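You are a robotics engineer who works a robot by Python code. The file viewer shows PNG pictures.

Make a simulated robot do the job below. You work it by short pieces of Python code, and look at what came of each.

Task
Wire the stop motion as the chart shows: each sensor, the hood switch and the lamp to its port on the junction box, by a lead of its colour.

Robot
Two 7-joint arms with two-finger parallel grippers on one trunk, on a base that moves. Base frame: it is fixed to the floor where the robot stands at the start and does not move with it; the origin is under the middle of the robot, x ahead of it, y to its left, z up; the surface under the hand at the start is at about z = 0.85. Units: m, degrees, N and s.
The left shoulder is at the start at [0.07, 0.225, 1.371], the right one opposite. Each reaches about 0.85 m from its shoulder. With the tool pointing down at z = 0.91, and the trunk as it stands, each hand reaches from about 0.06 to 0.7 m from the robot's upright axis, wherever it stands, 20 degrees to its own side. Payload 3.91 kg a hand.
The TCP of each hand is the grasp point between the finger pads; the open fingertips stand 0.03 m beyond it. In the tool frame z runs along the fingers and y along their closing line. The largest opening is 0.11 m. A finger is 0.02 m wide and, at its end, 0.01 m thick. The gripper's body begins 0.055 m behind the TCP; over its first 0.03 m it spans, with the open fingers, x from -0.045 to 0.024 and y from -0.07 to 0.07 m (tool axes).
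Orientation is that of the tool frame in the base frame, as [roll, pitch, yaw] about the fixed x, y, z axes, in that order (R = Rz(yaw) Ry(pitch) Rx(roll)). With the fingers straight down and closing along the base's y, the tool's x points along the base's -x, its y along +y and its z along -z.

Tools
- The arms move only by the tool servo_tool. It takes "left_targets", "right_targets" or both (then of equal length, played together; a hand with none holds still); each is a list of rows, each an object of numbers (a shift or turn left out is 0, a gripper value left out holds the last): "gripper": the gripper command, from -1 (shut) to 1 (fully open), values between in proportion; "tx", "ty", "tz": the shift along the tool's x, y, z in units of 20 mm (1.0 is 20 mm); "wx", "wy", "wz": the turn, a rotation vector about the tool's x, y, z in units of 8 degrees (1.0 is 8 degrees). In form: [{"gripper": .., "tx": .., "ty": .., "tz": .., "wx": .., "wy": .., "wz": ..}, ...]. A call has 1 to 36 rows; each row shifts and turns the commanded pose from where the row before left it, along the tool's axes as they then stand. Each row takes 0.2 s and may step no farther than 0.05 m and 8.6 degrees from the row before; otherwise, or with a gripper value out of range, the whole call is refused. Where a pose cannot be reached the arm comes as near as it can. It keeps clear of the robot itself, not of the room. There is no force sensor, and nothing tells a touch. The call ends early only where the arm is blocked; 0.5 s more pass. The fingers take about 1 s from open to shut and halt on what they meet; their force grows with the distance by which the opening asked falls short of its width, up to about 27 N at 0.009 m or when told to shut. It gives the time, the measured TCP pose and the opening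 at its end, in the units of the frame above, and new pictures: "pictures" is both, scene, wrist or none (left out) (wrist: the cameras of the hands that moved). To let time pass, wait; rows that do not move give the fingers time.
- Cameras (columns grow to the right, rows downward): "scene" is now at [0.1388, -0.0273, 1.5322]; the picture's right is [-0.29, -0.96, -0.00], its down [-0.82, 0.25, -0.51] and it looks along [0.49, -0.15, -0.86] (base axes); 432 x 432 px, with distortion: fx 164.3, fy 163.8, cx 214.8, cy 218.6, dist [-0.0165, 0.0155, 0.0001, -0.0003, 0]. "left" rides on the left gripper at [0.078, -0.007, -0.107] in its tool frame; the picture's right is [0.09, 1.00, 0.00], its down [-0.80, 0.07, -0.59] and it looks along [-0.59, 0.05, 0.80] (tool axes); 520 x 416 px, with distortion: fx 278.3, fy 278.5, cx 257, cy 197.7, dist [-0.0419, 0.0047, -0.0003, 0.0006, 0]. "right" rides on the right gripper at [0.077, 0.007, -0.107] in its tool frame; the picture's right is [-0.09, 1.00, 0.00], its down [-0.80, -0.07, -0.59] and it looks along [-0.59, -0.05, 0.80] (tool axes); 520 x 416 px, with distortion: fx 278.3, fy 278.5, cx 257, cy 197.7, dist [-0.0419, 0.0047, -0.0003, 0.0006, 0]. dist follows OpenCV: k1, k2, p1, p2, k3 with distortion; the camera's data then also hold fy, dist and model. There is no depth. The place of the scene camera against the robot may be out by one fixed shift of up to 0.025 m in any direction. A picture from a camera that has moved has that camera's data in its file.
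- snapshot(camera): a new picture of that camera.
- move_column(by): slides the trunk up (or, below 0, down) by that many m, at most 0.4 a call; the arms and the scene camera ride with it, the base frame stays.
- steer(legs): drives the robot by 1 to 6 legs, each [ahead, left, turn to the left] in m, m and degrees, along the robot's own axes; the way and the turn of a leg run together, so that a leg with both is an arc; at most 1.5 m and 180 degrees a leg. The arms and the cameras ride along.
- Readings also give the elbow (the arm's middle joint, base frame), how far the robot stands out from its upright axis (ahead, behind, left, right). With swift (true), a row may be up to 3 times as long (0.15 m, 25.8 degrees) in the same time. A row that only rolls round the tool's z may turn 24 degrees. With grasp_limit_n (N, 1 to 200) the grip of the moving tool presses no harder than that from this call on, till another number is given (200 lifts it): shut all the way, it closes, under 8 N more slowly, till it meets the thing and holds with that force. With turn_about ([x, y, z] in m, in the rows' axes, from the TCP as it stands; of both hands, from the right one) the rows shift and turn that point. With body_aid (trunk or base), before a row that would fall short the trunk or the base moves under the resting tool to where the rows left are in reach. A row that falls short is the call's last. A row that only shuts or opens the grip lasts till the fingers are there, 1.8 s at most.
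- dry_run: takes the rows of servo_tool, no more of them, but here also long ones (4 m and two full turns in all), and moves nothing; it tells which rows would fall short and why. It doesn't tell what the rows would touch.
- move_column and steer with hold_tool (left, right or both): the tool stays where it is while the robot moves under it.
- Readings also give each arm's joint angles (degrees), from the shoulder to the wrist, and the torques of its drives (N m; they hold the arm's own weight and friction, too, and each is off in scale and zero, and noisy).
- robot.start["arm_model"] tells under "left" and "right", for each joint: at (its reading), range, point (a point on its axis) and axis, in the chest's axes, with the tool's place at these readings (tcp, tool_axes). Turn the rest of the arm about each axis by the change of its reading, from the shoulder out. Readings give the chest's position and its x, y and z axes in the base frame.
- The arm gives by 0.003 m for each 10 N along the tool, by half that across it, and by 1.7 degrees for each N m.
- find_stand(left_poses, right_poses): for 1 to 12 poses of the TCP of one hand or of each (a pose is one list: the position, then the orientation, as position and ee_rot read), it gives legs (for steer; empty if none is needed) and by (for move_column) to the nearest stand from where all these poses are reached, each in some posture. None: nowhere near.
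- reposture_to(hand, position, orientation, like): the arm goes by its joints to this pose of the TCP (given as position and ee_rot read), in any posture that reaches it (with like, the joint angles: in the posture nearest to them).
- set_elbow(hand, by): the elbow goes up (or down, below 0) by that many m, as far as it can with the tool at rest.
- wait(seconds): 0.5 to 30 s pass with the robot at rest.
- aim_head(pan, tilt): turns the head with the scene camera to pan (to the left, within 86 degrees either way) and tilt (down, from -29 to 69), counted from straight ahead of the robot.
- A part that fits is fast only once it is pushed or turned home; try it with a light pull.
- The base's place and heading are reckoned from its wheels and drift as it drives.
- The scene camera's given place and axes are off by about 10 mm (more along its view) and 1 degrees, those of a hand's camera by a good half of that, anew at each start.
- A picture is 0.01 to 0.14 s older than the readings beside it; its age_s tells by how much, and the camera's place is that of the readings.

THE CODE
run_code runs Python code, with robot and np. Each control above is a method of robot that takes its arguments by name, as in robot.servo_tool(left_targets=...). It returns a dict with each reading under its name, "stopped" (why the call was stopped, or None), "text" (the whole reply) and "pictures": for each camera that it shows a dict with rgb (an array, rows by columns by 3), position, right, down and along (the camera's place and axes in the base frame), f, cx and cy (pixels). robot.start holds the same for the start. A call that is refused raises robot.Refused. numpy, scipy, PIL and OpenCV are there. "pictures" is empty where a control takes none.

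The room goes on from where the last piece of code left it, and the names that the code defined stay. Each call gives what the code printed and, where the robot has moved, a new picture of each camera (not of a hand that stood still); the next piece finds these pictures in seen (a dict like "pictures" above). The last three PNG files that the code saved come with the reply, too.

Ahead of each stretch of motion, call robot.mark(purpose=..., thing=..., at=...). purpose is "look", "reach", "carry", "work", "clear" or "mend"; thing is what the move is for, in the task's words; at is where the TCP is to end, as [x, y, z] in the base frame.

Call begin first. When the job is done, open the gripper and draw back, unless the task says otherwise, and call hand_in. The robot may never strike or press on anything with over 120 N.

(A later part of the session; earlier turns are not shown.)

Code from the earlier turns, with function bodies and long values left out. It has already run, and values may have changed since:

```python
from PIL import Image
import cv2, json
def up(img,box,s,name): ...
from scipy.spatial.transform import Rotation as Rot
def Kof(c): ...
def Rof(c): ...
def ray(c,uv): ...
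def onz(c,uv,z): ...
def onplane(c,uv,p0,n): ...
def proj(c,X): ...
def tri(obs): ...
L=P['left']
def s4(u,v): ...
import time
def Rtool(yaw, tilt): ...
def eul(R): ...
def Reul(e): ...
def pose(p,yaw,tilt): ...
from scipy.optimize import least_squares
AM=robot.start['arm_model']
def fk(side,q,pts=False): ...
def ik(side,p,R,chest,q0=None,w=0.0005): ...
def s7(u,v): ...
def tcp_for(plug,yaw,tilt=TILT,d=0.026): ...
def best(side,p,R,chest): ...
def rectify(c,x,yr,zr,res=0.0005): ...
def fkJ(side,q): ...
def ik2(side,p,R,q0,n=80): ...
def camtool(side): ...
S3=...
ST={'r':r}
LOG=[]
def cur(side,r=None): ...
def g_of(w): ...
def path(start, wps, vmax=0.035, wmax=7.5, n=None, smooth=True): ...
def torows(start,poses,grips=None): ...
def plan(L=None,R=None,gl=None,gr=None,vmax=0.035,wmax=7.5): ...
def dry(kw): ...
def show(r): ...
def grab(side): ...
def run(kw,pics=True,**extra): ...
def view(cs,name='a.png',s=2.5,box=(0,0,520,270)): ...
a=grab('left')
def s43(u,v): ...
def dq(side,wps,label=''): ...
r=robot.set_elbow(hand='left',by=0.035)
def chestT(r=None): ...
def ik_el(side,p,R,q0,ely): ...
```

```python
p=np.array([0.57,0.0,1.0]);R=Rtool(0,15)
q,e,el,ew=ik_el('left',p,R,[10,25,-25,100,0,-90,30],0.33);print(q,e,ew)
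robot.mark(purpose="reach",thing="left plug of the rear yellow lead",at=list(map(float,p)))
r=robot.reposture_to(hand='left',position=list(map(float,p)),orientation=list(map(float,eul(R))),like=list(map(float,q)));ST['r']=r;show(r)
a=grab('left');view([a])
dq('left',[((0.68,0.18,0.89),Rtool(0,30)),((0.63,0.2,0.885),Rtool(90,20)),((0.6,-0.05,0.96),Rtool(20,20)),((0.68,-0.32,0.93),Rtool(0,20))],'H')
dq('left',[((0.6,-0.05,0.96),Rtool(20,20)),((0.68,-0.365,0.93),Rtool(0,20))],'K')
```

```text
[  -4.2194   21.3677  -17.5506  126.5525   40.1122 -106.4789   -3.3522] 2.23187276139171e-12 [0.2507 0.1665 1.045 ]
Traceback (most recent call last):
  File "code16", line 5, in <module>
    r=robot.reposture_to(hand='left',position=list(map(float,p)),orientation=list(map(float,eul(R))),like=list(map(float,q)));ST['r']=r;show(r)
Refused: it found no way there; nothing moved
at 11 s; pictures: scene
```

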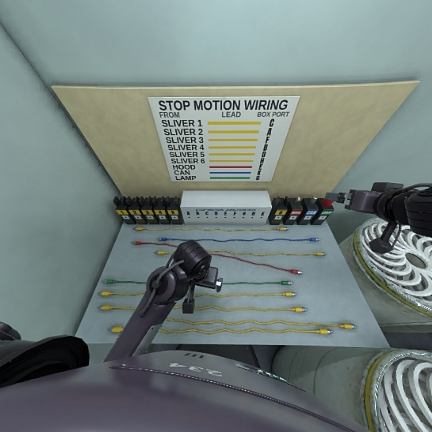

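```python
p0,R0=cur('left')
for ely in (0.2,0.23,0.25,0.27,0.3,0.33,0.36,0.4):
    q,e,el,ew=ik_el('left',p0,R0,ST['r']['left_joint angles'],ely);print('  ',ely,np.round(q),round(e,3),el,ew)
print(fkJ('left',ST['r']['left_joint angles'])[3])
for nm,dp in dict(fwd=(0.02,0,0),back=(-0.02,0,0),left=(0,0.02,0),right=(0,-0.02,0),up=(0,0,0.02),down=(0,0,-0.02)).items():
    dq('left',[(p0+np.array(dp),R0)],nm)
dq('left',[(p0,Rtool(30,0))],'yaw+')
dq('left',[(p0,Rtool(-50,0))],'yaw-')
dq('left',[(p0,Rtool(-12,20))],'tilt')
dq('left',[(p0,Rtool(-90,20)@Rot.from_euler('z',-78,degrees=True).as_matrix())],'lean out')
```

```text
0.2 [ -24.   -4.  -17.  131.  -28. -112.   40.] 0.0 [-0.0359  0.2003 -0.2814] [0.1243 0.061  1.0459]
   0.23 [ -22.    2.  -21.  131.  -17. -111.   36.] 0.0 [-0.0293  0.2301 -0.2849] [0.1369 0.0887 1.0424]
   0.25 [ -21.    6.  -24.  132.   -9. -110.   33.] 0.0 [-0.0225  0.2495 -0.2862] [0.1477 0.1063 1.0411]
   0.27 [ -19.   10.  -27.  132.   -0. -110.   30.] 0.0 [-0.0126  0.2699 -0.2867] [0.1616 0.1242 1.0406]
   0.3 [ -15.   16.  -34.  131.   14. -111.   24.] 0.0 [ 0.0079  0.2998 -0.2856] [0.188  0.1492 1.0417]
   0.33 [  -9.   23.  -42.  131.   30. -112.   18.] 0.0 [ 0.0386  0.3299 -0.2809] [0.2243 0.1721 1.0464]
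   0.36 [   2.   30.  -54.  130.   50. -114.   10.] 0.0 [ 0.0872  0.36   -0.2686] [0.2781 0.1913 1.0586]
   0.4 [   4.   31.  -57.  129.   54. -115.    9.] 0.026 [ 0.0988  0.3654 -0.2646] [0.2907 0.1941 1.0626]
[[ 0.0665  0.1566  0.0002]
 [ 0.0665  0.2266  0.0001]
 [ 0.0321  0.2322 -0.0828]
 [-0.0313  0.2378 -0.284 ]
 [ 0.2272  0.1447 -0.206 ]
 [ 0.2847  0.1042 -0.1797]
 [ 0.2849  0.1042 -0.2347]]
fwd 1 every row is in reach
back 1 every row is in reach
left 1 left hand would fall short: row 1 (row 1: the arm would meet the robot's body; short by 0.007 m and 0.0 degrees; the last pose is in reach with the trunk moved by -0.05 m; with body_aid the robot looks for a place from which the rows are in reach)
right 1 every row is in reach
up 1 every row is in reach
down 1 every row is in reach
yaw+ 7 every row is in reach
yaw- 6 left hand would fall short: row 2, 3, 4, 5, 6 (row 2: the arm would meet the robot's body; short by 0.0 m and 8.0 degrees; another posture of the arm reaches the last pose; with body_aid the robot looks for a place from which the rows are in reach)
tilt 4 every row is in reach
lean out 4 left hand would fall short: row 2, 3, 4 (row 2: the arm would meet the robot's body; short by 0.0 m and 7.0 degrees; another posture of the arm reaches the last pose; with body_aid the robot looks for a place from which the rows are in reach)
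at 11 s; pictures: scene
```

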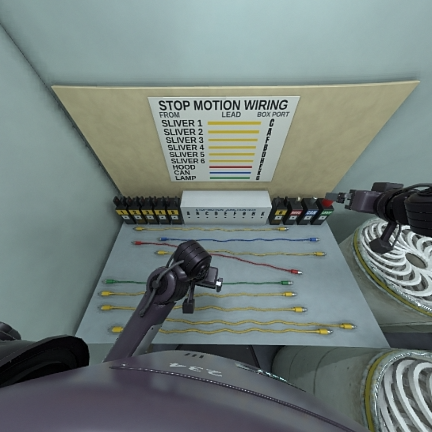

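```python
def ok(side,wps,vmax=0.035):
    try:
        kw=plan(**{side[0].upper():wps},vmax=vmax); d=robot.dry_run(**kw); return d['text']
    except robot.Refused as e: return 'refused '+str(e)
t=time.time()
for mid in [(0.55,-0.13,0.98),(0.55,-0.1,1.0),(0.6,-0.15,1.0),(0.52,-0.08,1.0),(0.5,-0.12,0.96)]:
    for yaw,tl in[(-12,20),(10,0),(10,15),(30,15)]:
        print(mid,yaw,tl,ok('left',[(mid,Rtool(yaw,tl)),((0.6,0.08,1.0),Rtool(10,20))])[:110])
print(time.time()-t)
```

```text
(0.55, -0.13, 0.98) -12 20 every row is in reach
(0.55, -0.13, 0.98) 10 0 left hand would fall short: row 4, 9, 12 (row 4: joint 6 at its end (1 is at the shoulder); short by 0.019 m a
(0.55, -0.13, 0.98) 10 15 every row is in reach
(0.55, -0.13, 0.98) 30 15 every row is in reach
(0.55, -0.1, 1.0) -12 20 every row is in reach
(0.55, -0.1, 1.0) 10 0 left hand would fall short: row 3, 4, 5, 6, 7, 8, 9, 10, 11 (row 3: joint 6 at its end (1 is at the shoulder);
(0.55, -0.1, 1.0) 10 15 every row is in reach
(0.55, -0.1, 1.0) 30 15 every row is in reach
(0.6, -0.15, 1.0) -12 20 every row is in reach
(0.6, -0.15, 1.0) 10 0 left hand would fall short: row 3, 4, 5, 6, 8, 10, 11, 12, 13, 14 (row 3: joint 6 at its end (1 is at the shou
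(0.6, -0.15, 1.0) 10 15 every row is in reach
(0.6, -0.15, 1.0) 30 15 every row is in reach
(0.52, -0.08, 1.0) -12 20 every row is in reach
(0.52, -0.08, 1.0) 10 0 left hand would fall short: row 3, 4, 5, 7, 8, 9, 10 (row 3: joint 6 at its end (1 is at the shoulder); short 
(0.52, -0.08, 1.0) 10 15 every row is in reach
(0.52, -0.08, 1.0) 30 15 every row is in reach
(0.5, -0.12, 0.96) -12 20 every row is in reach
(0.5, -0.12, 0.96) 10 0 every row is in reach
(0.5, -0.12, 0.96) 10 15 every row is in reach
(0.5, -0.12, 0.96) 30 15 every row is in reach
5.71715784072876
at 11 s; pictures: scene
```

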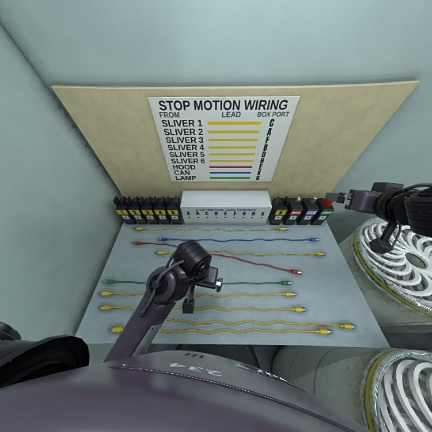

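```python
robot.mark(purpose="reach",thing="rear yellow lead",at=[0.66,0.17,0.89])
kw=plan(L=[((0.54,-0.075,1.0),Rtool(3,20))],R=[((0.56,-0.48,1.03),Rtool(-5,20))])
d=dry(kw)
if 'every' in d['text']:
    o=run(kw); view([o['left'],o['right']])
```

```text
DRY every row is in reach
t 12.9 stopped None
  left [0.538, -0.0722, 0.9979] [-179.8, 20.1, -176.8] w 0.1101 q [-10.1, 12.2, -16.8, 131.4, -13.6, -101.6, 48.3] el [0.2115, 0.1253, 1.0342]
  right [0.5594, -0.4814, 1.0316] [179.8, 19.9, 175.0] w 0.11 q [61.3, 57.4, -62.2, 109.2, -81.4, -25.8, 126.3] el [0.2424, -0.643, 1.2466]
  pic left 2
  pic right 3
at 13 s; pictures: scene, right, left, a.png
```

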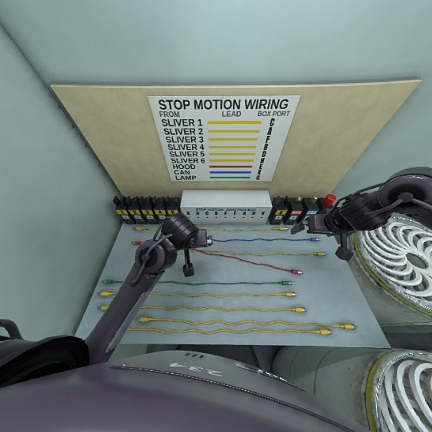

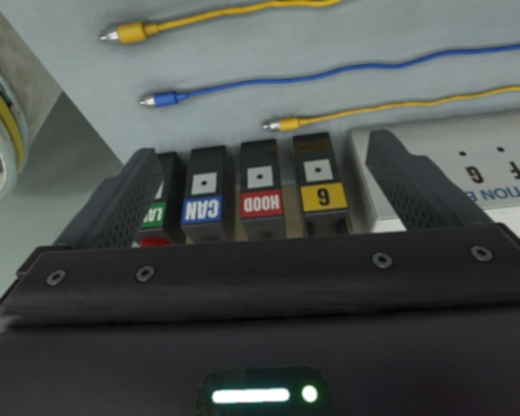

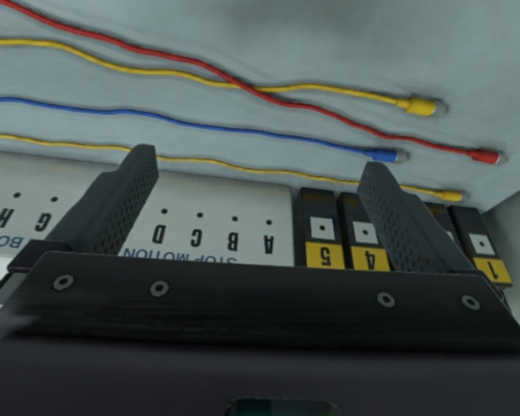

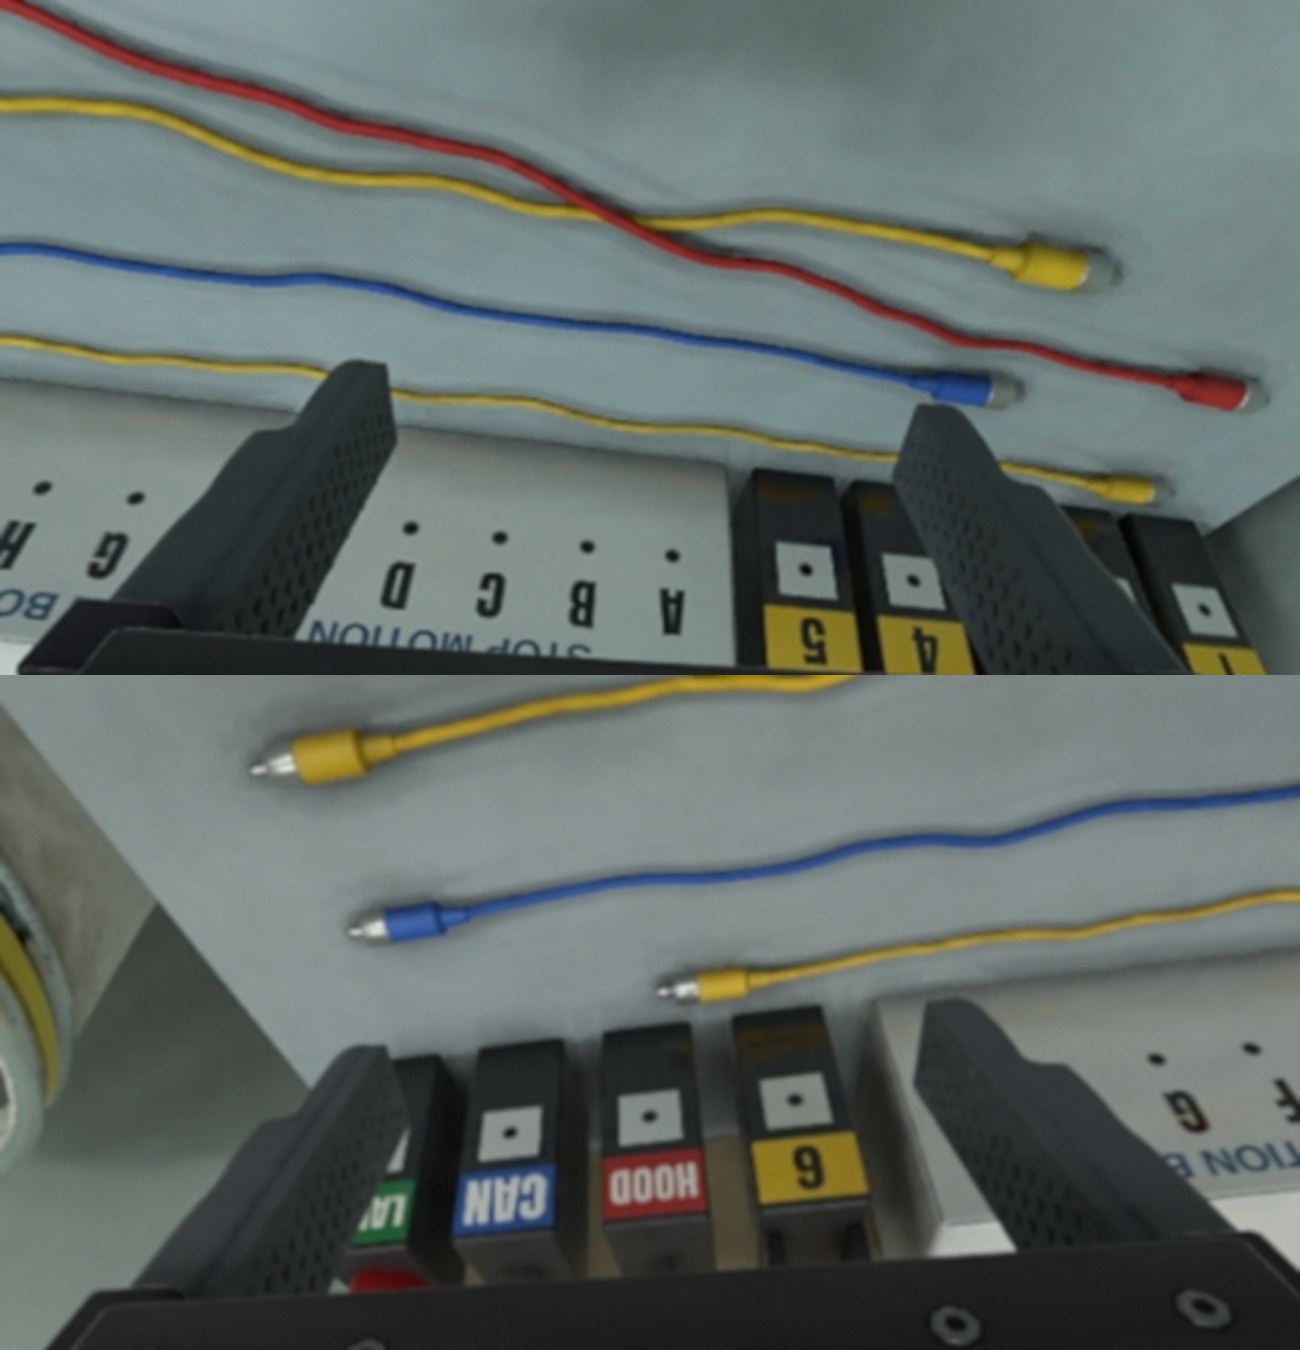

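```python
def hole(c,uv,rad=6):
    g=c['rgb'].astype(float).mean(2); u,v=uv
    for it in range(4):
        u0,v0=int(round(u)),int(round(v)); r=int(np.ceil(rad))+1
        if u0-r<0 or v0-r<0 or u0+r>=520: return None
        W=g[v0-r:v0+r+1,u0-r:u0+r+1]; yy,xx=np.mgrid[v0-r:v0+r+1,u0-r:u0+r+1]
        d=np.hypot(xx-u,yy-v); bg=np.median(W[(d>rad-1.5)&(d<=rad+0.5)]); mn=W[d<=rad].min()
        w=np.clip((bg-W)/(bg-mn+1e-6)-0.2,0,None)*(d<=rad)
        if w.sum()<=0: return None
        u,v=(w*xx).sum()/w.sum(),(w*yy).sum()/w.sum()
    return np.array([u,v])
OBS=[]
def addobs(c,d,rad=6):
    for k,uv in d.items():
        h=hole(c,uv,rad); OBS.append((c['id'],k,h)); print(k,np.round(h,2),end='; ')
    print()
cl,cr=LOG[2],LOG[3]
addobs(cl,{'H':(17,195),'G':(54,199),'D':(164,211),'C':(200,215),'B':(235,218),'A':(269,222),'5':(322,227),'4':(365,232),'1':(481,243)})
addobs(cr,{'CAN':(204,183),'HOOD':(260,176),'6':(318,170),'G':(462,153),'F':(501,149)})
G=tri([(LOG[i],h) for i,k,h in OBS if k=='G']);print('G',G)
for i,k,h in OBS: print(i,k,onz(LOG[i],h,0.905))
print('bases',[onz(cl,uv,0.85) for uv in[(0,152),(290,186),(301,187),(333,190),(450,206),(478,208)]],[onz(cr,uv,0.85) for uv in[(294,135),(329,132),(241,142),(276,139),(350,129),(519,110)]])
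for nm,c,pts in [('y1L',cl,[(443,195),(461,197),(469,198)]),('bL',cl,[(376,154),(396,156),(410,157)]),('rL',cl,[(475,154),(497,157),(507,158)]),('y2L',cl,[(409,104),(434,108),(449,110)]),('y1R',cr,[(299,122),(280,124),(262,127)]),('bR',cr,[(176,97),(155,100),(139,103)]),('y2R',cr,[(145,31),(119,34),(100,38)])]:
    print(nm,[onz(c,uv,0.857) for uv in pts])
def crop(c,uv,h=30,w=45,s=7):
    M=np.array([[s,0,-(uv[0]-w)*s],[0,s,-(uv[1]-h)*s]],float)
    return cv2.warpAffine(c['rgb'],M,(2*w*s,2*h*s),flags=cv2.INTER_CUBIC)
Image.fromarray(np.vstack([np.hstack([crop(cr,(130,34)),crop(cr,(165,100))]),np.hstack([crop(cr,(288,124)),crop(L,(335,126))])])).save('a.png')
```

```text
H [ 16.56 194.75]; G [ 53.85 198.91]; D [163.88 210.84]; C [199.51 214.68]; B [234.47 218.31]; A [268.52 221.93]; 5 [321.92 227.4 ]; 4 [364.91 231.86]; 1 [481.35 243.53]; 
CAN [203.6  182.69]; HOOD [259.41 176.15]; 6 [317.56 169.54]; G [462.18 153.31]; F [500.19 149.05]; 
G (array([ 0.705 , -0.2764,  0.9139]), [array([-0.1, -2.9]), array([0.8, 2.9])])
2 H [ 0.7268 -0.3329  0.905 ]
2 G [ 0.7275 -0.2902  0.905 ]
2 D [ 0.7292 -0.1623  0.905 ]
2 C [ 0.7299 -0.1198  0.905 ]
2 B [ 0.7303 -0.0772  0.905 ]
2 A [ 0.7311 -0.0346  0.905 ]
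2 5 [0.7319 0.0345 0.905 ]
2 4 [0.7329 0.093  0.905 ]
2 1 [0.7354 0.2682 0.905 ]
3 CAN [ 0.7035 -0.5663  0.905 ]
3 HOOD [ 0.7052 -0.4988  0.905 ]
3 6 [ 0.7071 -0.4313  0.905 ]
3 G [ 0.7114 -0.2707  0.905 ]
3 F [ 0.7124 -0.2293  0.905 ]
bases [array([ 0.7209, -0.3773,  0.85  ]), array([ 0.7257, -0.0069,  0.85  ]), array([0.7252, 0.0082, 0.85  ]), array([0.7238, 0.0528, 0.85  ]), array([0.7306, 0.2358, 0.85  ]), array([0.7277, 0.2805, 0.85  ])] [array([ 0.7016, -0.4522,  0.85  ]), array([ 0.7051, -0.4087,  0.85  ]), array([ 0.7002, -0.5197,  0.85  ]), array([ 0.7039, -0.4751,  0.85  ]), array([ 0.705, -0.383,  0.85 ]), array([ 0.712 , -0.1801,  0.85  ])]
y1L [array([0.6981, 0.1971, 0.857 ]), array([0.6978, 0.2242, 0.857 ]), array([0.6979, 0.2367, 0.857 ])]
bL [array([0.6397, 0.0701, 0.857 ]), array([0.6387, 0.0936, 0.857 ]), array([0.6373, 0.1098, 0.857 ])]
rL [array([0.6195, 0.1774, 0.857 ]), array([0.6191, 0.2055, 0.857 ]), array([0.6185, 0.218 , 0.857 ])]
y2L [array([0.5719, 0.0675, 0.857 ]), array([0.5718, 0.0928, 0.857 ]), array([0.5713, 0.1079, 0.857 ])]
y1R [array([ 0.6754, -0.4455,  0.857 ]), array([ 0.6741, -0.4676,  0.857 ]), array([ 0.6745, -0.4889,  0.857 ])]
bR [array([ 0.6158, -0.5706,  0.857 ]), array([ 0.6148, -0.5937,  0.857 ]), array([ 0.6149, -0.612 ,  0.857 ])]
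y2R [array([ 0.5481, -0.5702,  0.857 ]), array([ 0.5459, -0.5932,  0.857 ]), array([ 0.5455, -0.6111,  0.857 ])]
at 13 s; pictures: a.png
```

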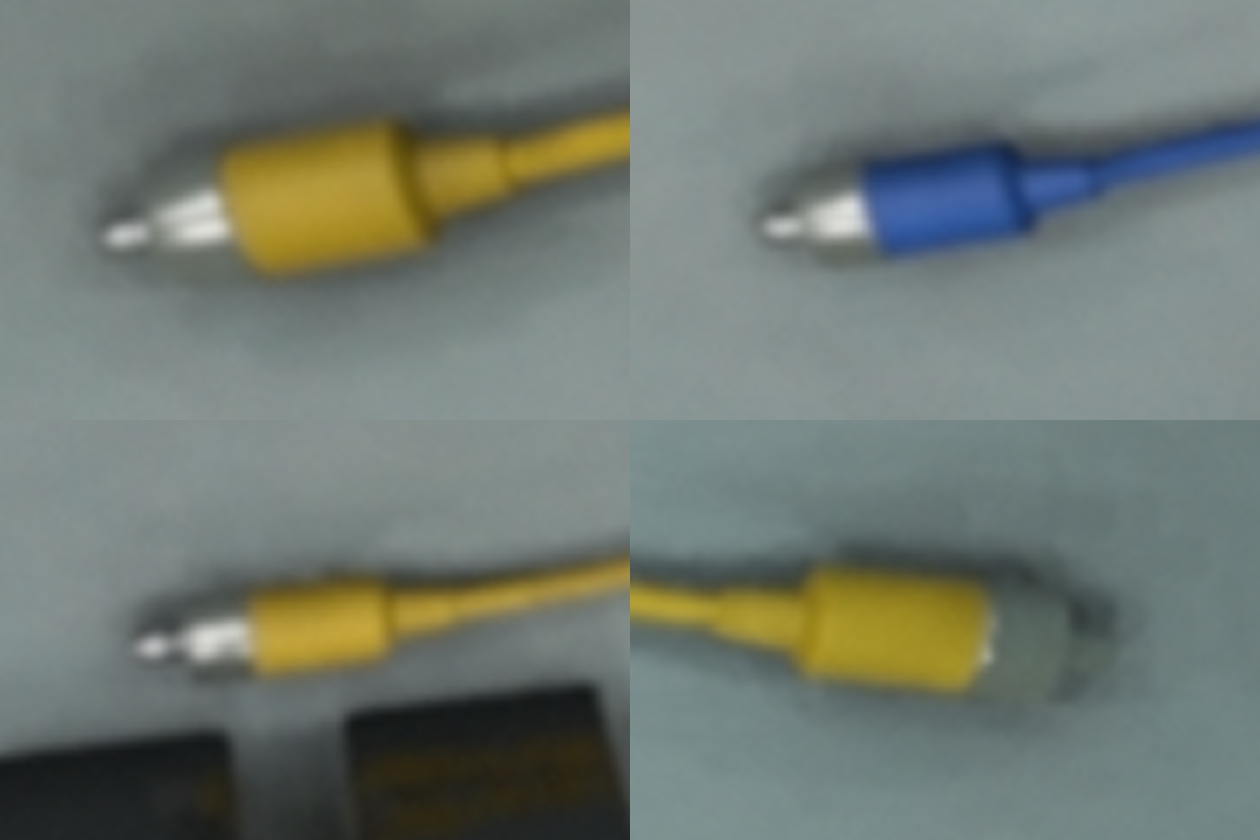

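```python
kw=plan(L=[((0.61,0.13,0.975),Rtool(2,25))],R=[((0.615,-0.44,0.965),Rtool(-1,25))],gl=g_of(0.08),gr=g_of(0.08))
d=dry(kw)
if 'every' in d['text']:
    o=run(kw); view([o['left'],o['right']])
```

```text
DRY every row is in reach
t 16.2 stopped None
  left [0.6099, 0.1283, 0.9749] [179.6, 25.0, -178.3] w 0.0798 q [-7.3, -10.8, 26.7, 123.5, -1.0, -87.6, -14.5] el [0.1994, 0.0219, 1.0337]
  right [0.6158, -0.4382, 0.9631] [-179.6, 24.9, 179.2] w 0.0802 q [58.1, 47.8, -70.9, 97.7, -62.6, -34.0, 112.8] el [0.2753, -0.6189, 1.2198]
  pic left 4
  pic right 5
at 16 s; pictures: scene, right, left, a.png
```

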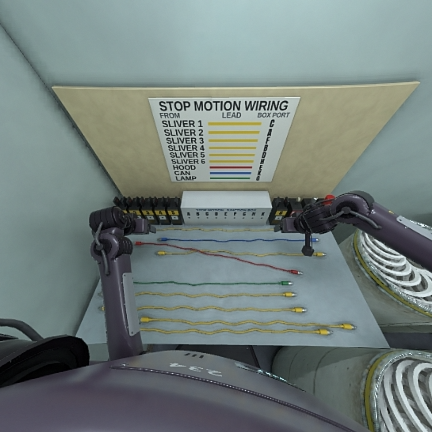

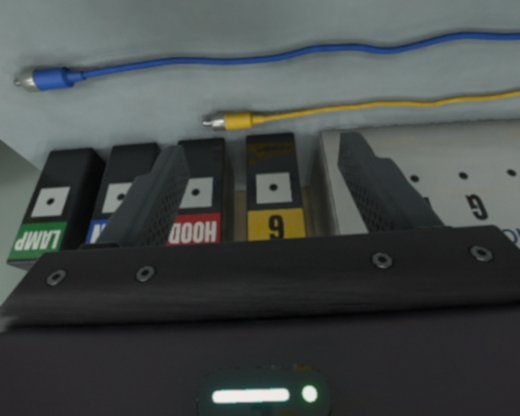

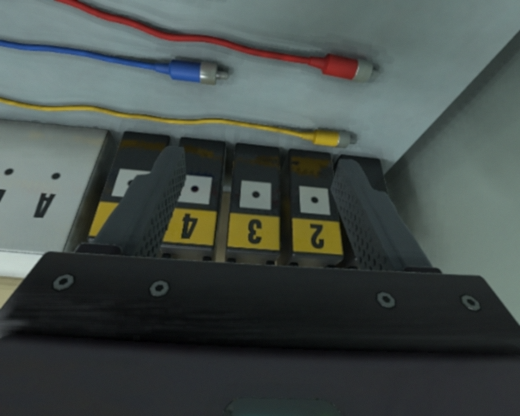

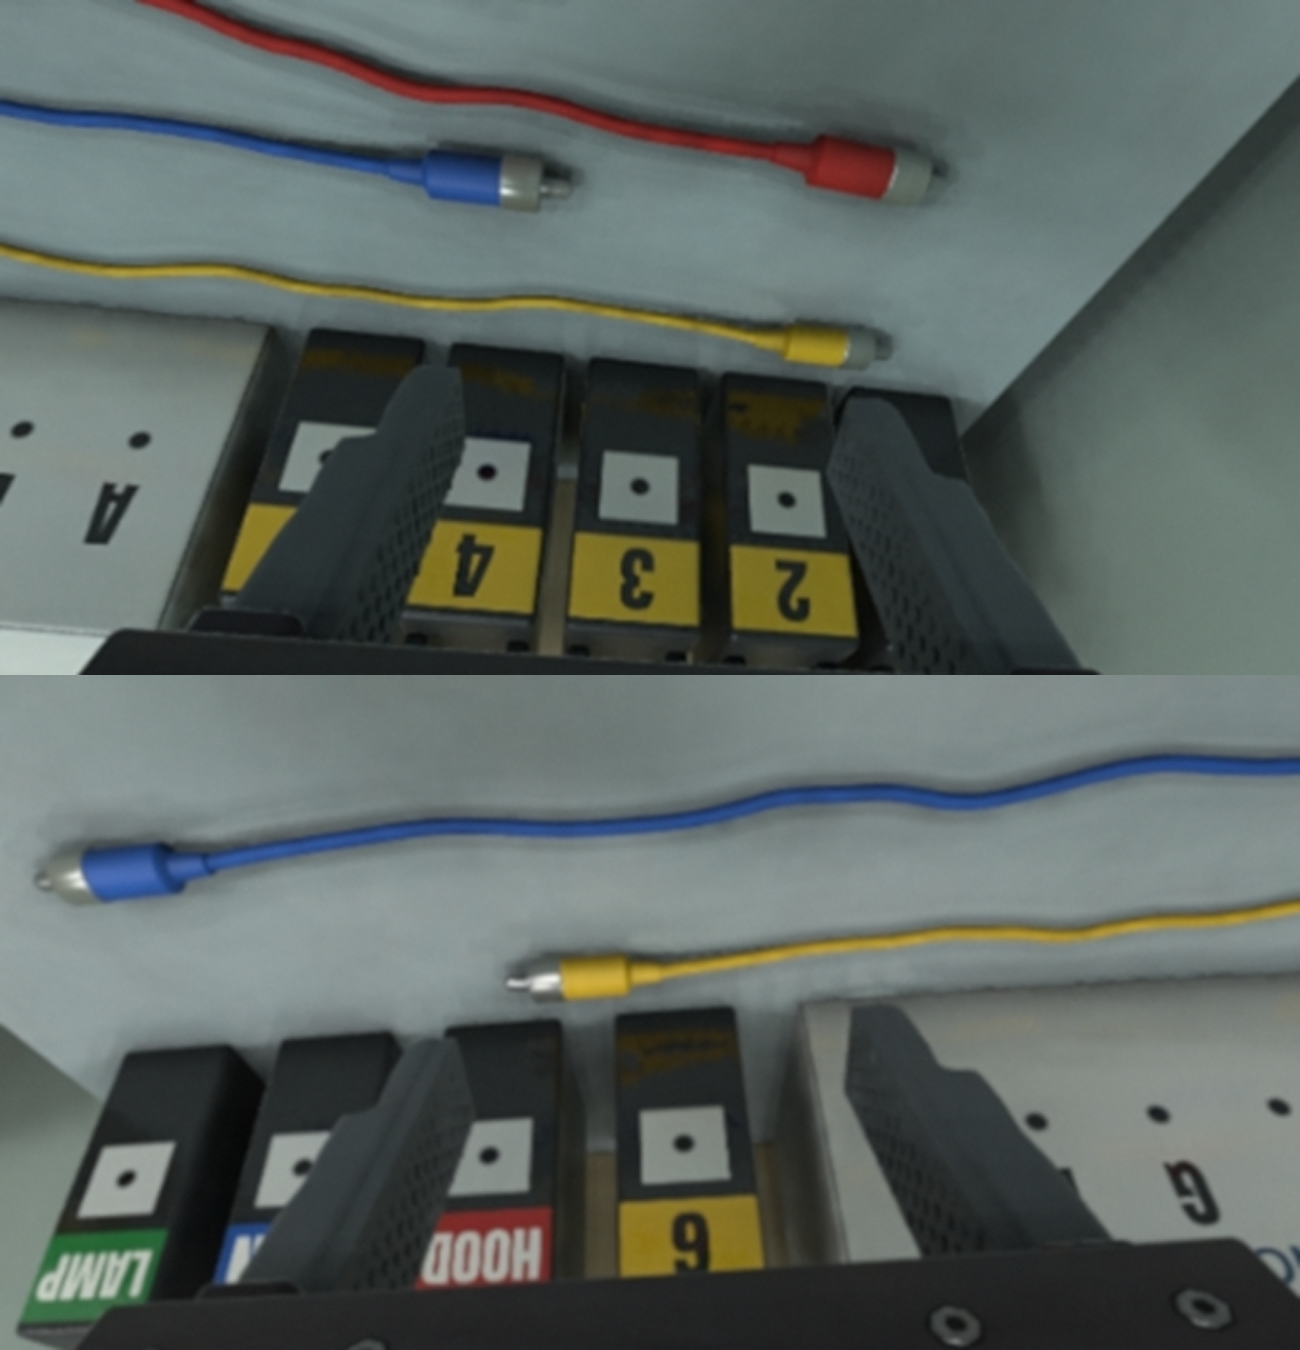

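```python
addobs(LOG[4],{'B':(9,171),'A':(56,176),'4':(194,188),'3':(256,194),'2':(314,199)},6.5)
addobs(LOG[5],{'LAMP':(50,201),'HOOD':(195,192),'6':(273,187),'G':(463,175),'F':(511,172)},6.5)
addobs(LOG[5],{'H':(414.5,178)},5.5)
from PIL import ImageDraw
def gcrop(c,uv,h=30,w=30,s=10,gain=1.0,marks=None):
    u0,v0=int(uv[0]-w),int(uv[1]-h)
    M=np.array([[s,0,-u0*s],[0,s,-v0*s]],float)
    im=cv2.warpAffine(c['rgb'],M,(2*w*s,2*h*s),flags=cv2.INTER_CUBIC)
    im=np.clip(255*(im/255.)**(1/gain),0,255).astype(np.uint8)
    I=Image.fromarray(im);D=ImageDraw.Draw(I)
    for u in range((u0//10+1)*10,u0+2*w,10):
        D.line([((u-u0)*s,0),((u-u0)*s,8)],fill=(255,0,255));D.text(((u-u0)*s+2,8),str(u),fill=(255,0,255))
        for v in range((v0//10+1)*10,v0+2*h,10): D.ellipse([(u-u0)*s-1,(v-v0)*s-1,(u-u0)*s+1,(v-v0)*s+1],fill=(255,0,255))
    for v in range((v0//10+1)*10,v0+2*h,10):
        D.line([(0,(v-v0)*s),(8,(v-v0)*s)],fill=(255,0,255));D.text((10,(v-v0)*s-5),str(v),fill=(255,0,255))
    if marks is not None:
        for m in marks:
            x,y=(m[0]-u0)*s,(m[1]-v0)*s; D.line([(x-5,y),(x+5,y)],fill=(0,255,255));D.line([(x,y-5),(x,y+5)],fill=(0,255,255))
    return np.array(I)
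Image.fromarray(np.vstack([np.hstack([gcrop(LOG[0],(148,165),gain=1.5),gcrop(LOG[0],(370,180),gain=1.5)]),np.hstack([gcrop(LOG[1],(150,167),gain=1.5),gcrop(LOG[1],(378,150),gain=1.5)])])).save('a.png')
Image.fromarray(np.vstack([np.hstack([gcrop(LOG[4],(175,165),gain=1.8),gcrop(LOG[4],(345,180),gain=1.8)]),np.hstack([gcrop(LOG[5],(178,165),gain=1.8),gcrop(LOG[5],(350,152),gain=1.8)])])).save('b.png')
```

```text
B [  8.42 171.35]; A [ 55.42 175.69]; 4 [194.31 188.42]; 3 [255.45 194.13]; 2 [314.17 199.52]; 
LAMP [ 50.04 201.03]; HOOD [195.2  191.77]; 6 [273.04 186.9 ]; G [462.89 175.28]; F [511.15 172.37]; 
H [414.1  178.24];
at 16 s; pictures: a.png, b.png
```

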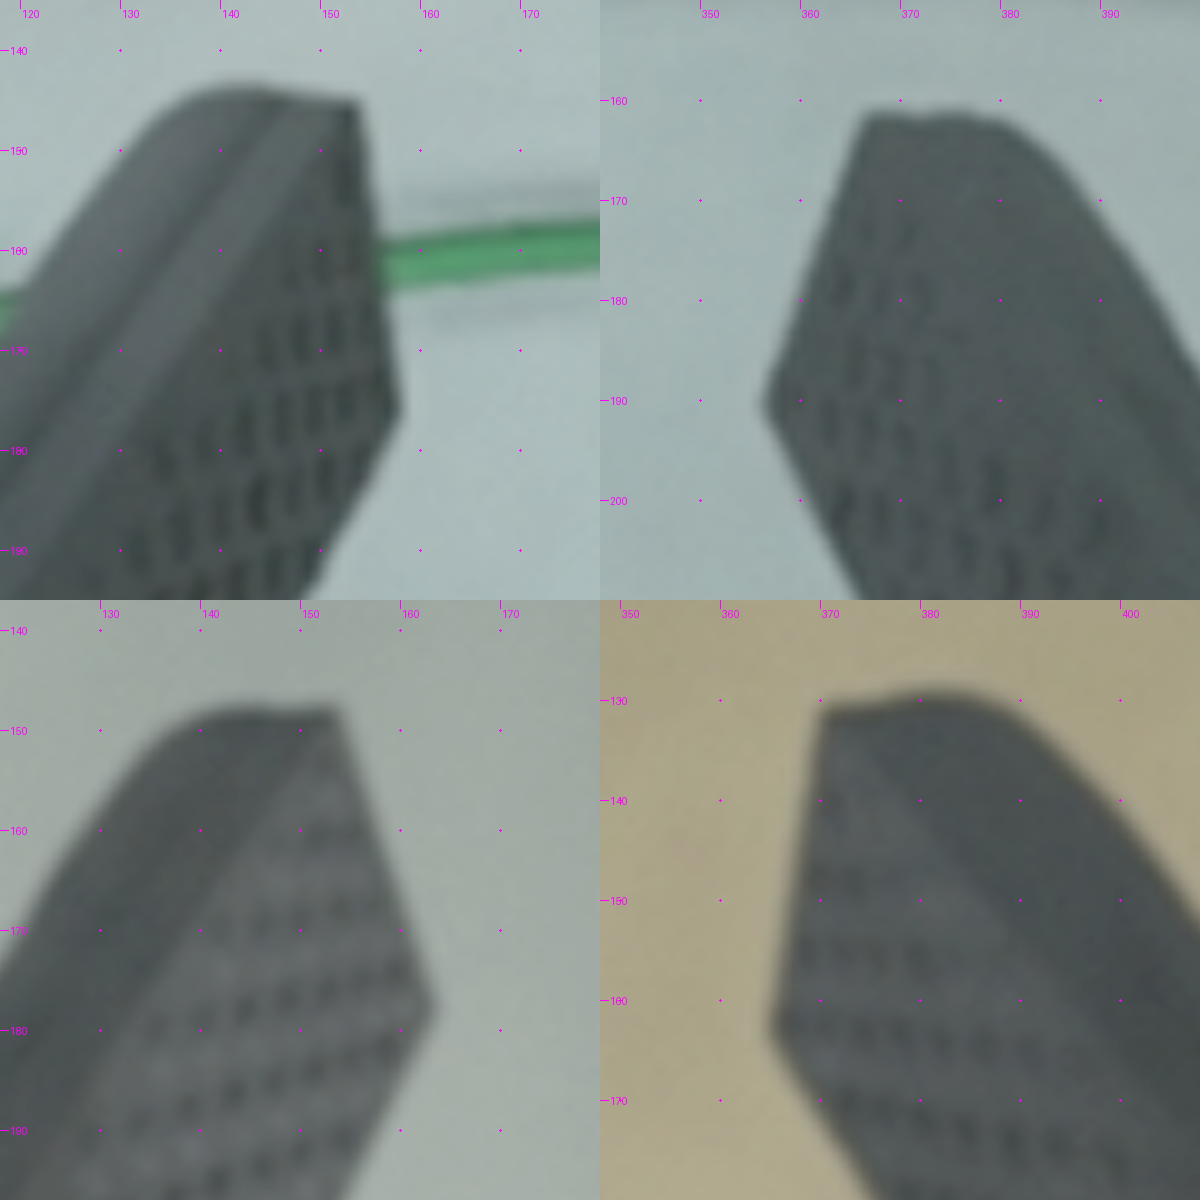

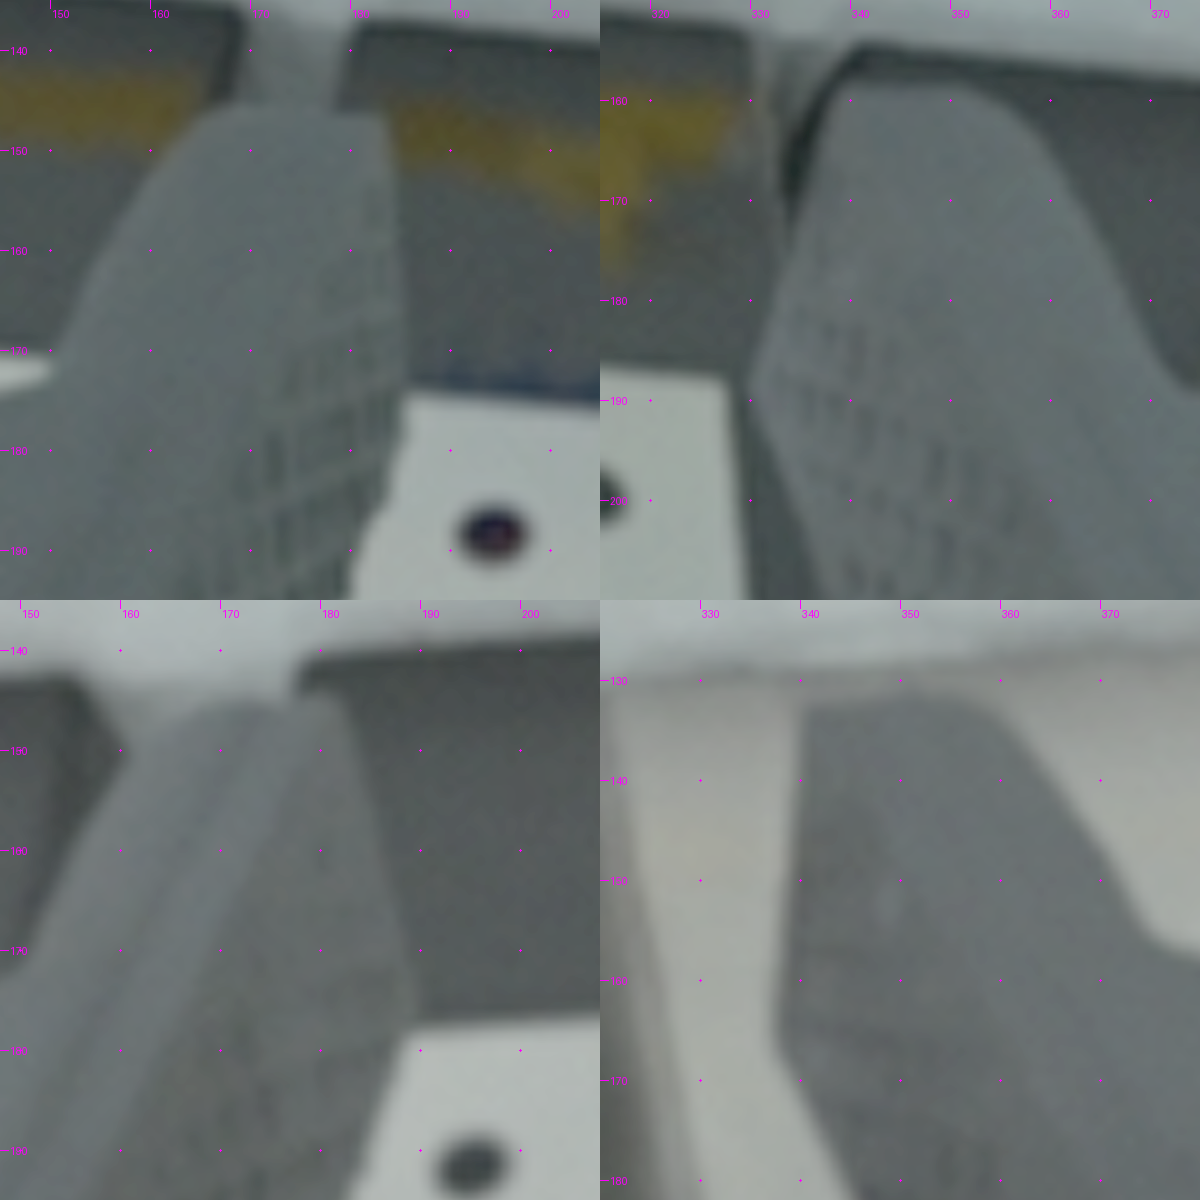

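```python
FING={'left':[(0.1101,[(154.0,144.8),(158.3,176.3),(366.3,161.0),(356.0,190.3)]),(0.0798,[(183.6,146.5),(185.8,177.8),(338.8,158.2),(329.8,188.2)])],
      'right':[(0.110,[(153.7,147.4),(163.6,178.0),(370.0,130.6),(364.8,162.8)]),(0.0802,[(181.8,144.3),(190.0,175.8),(340.5,132.5),(337.3,165.0)])]}
# nominal mounts: mean of given camera pose in the tool frame
NOM={}
for s in('left','right'):
    cs=[c for c in LOG if c['side']==s]
    t=np.array([c['tR'].T@(c['position']-c['tp']) for c in cs]);Rm=Rot.from_matrix([c['tR'].T@Rof(c).T for c in cs])
    print(s,t,np.degrees((Rm*Rm.mean().inv()).as_rotvec()))
    NOM[s]=(np.array([0.078,-0.007 if s=='left' else 0.007,-0.107])*0.5+t.mean(0)*0.5,Rm.mean().as_matrix())
print(NOM)
for i in (2,3,4,5):
    Image.fromarray(gcrop(LOG[i],(260,180),h=75,w=260,s=3,gain=1.4)).save('t%d.png'%i)
Image.fromarray(np.vstack([gcrop(LOG[4],(245,170),h=55,w=140,s=5,gain=1.5),gcrop(LOG[2],(380,220),h=45,w=140,s=5,gain=1.5)])).save('a.png')
Image.fromarray(np.vstack([gcrop(LOG[5],(175,175),h=55,w=150,s=5,gain=1.5),gcrop(LOG[3],(260,165),h=45,w=150,s=5,gain=1.5)])).save('b.png')
```

```text
left [[ 0.0761 -0.0077 -0.1066]
 [ 0.0768 -0.0072 -0.1063]
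 [ 0.0771 -0.0064 -0.1052]] [[-0.0761 -0.0411 -0.0001]
 [ 0.0161 -0.0028 -0.0225]
 [ 0.06    0.0439  0.0227]]
right [[ 0.0761  0.0058 -0.1083]
 [ 0.0777  0.0071 -0.1083]
 [ 0.0769  0.006  -0.1078]] [[-0.0378  0.1248  0.0314]
 [ 0.0369  0.0587  0.0076]
 [ 0.0009 -0.1836 -0.039 ]]
{'left': (array([ 0.0773, -0.007 , -0.1065]), array([[ 0.0884, -0.801 , -0.5922],
       [ 0.9961,  0.0715,  0.0521],
       [ 0.0006, -0.5944,  0.8041]])), 'right': (array([ 0.0774,  0.0067, -0.1076]), array([[-0.0877, -0.8013, -0.5918],
       [ 0.9961, -0.0711, -0.0514],
       [-0.0009, -0.594 ,  0.8045]]))}
at 16 s; pictures: t5.png, a.png, b.png
```

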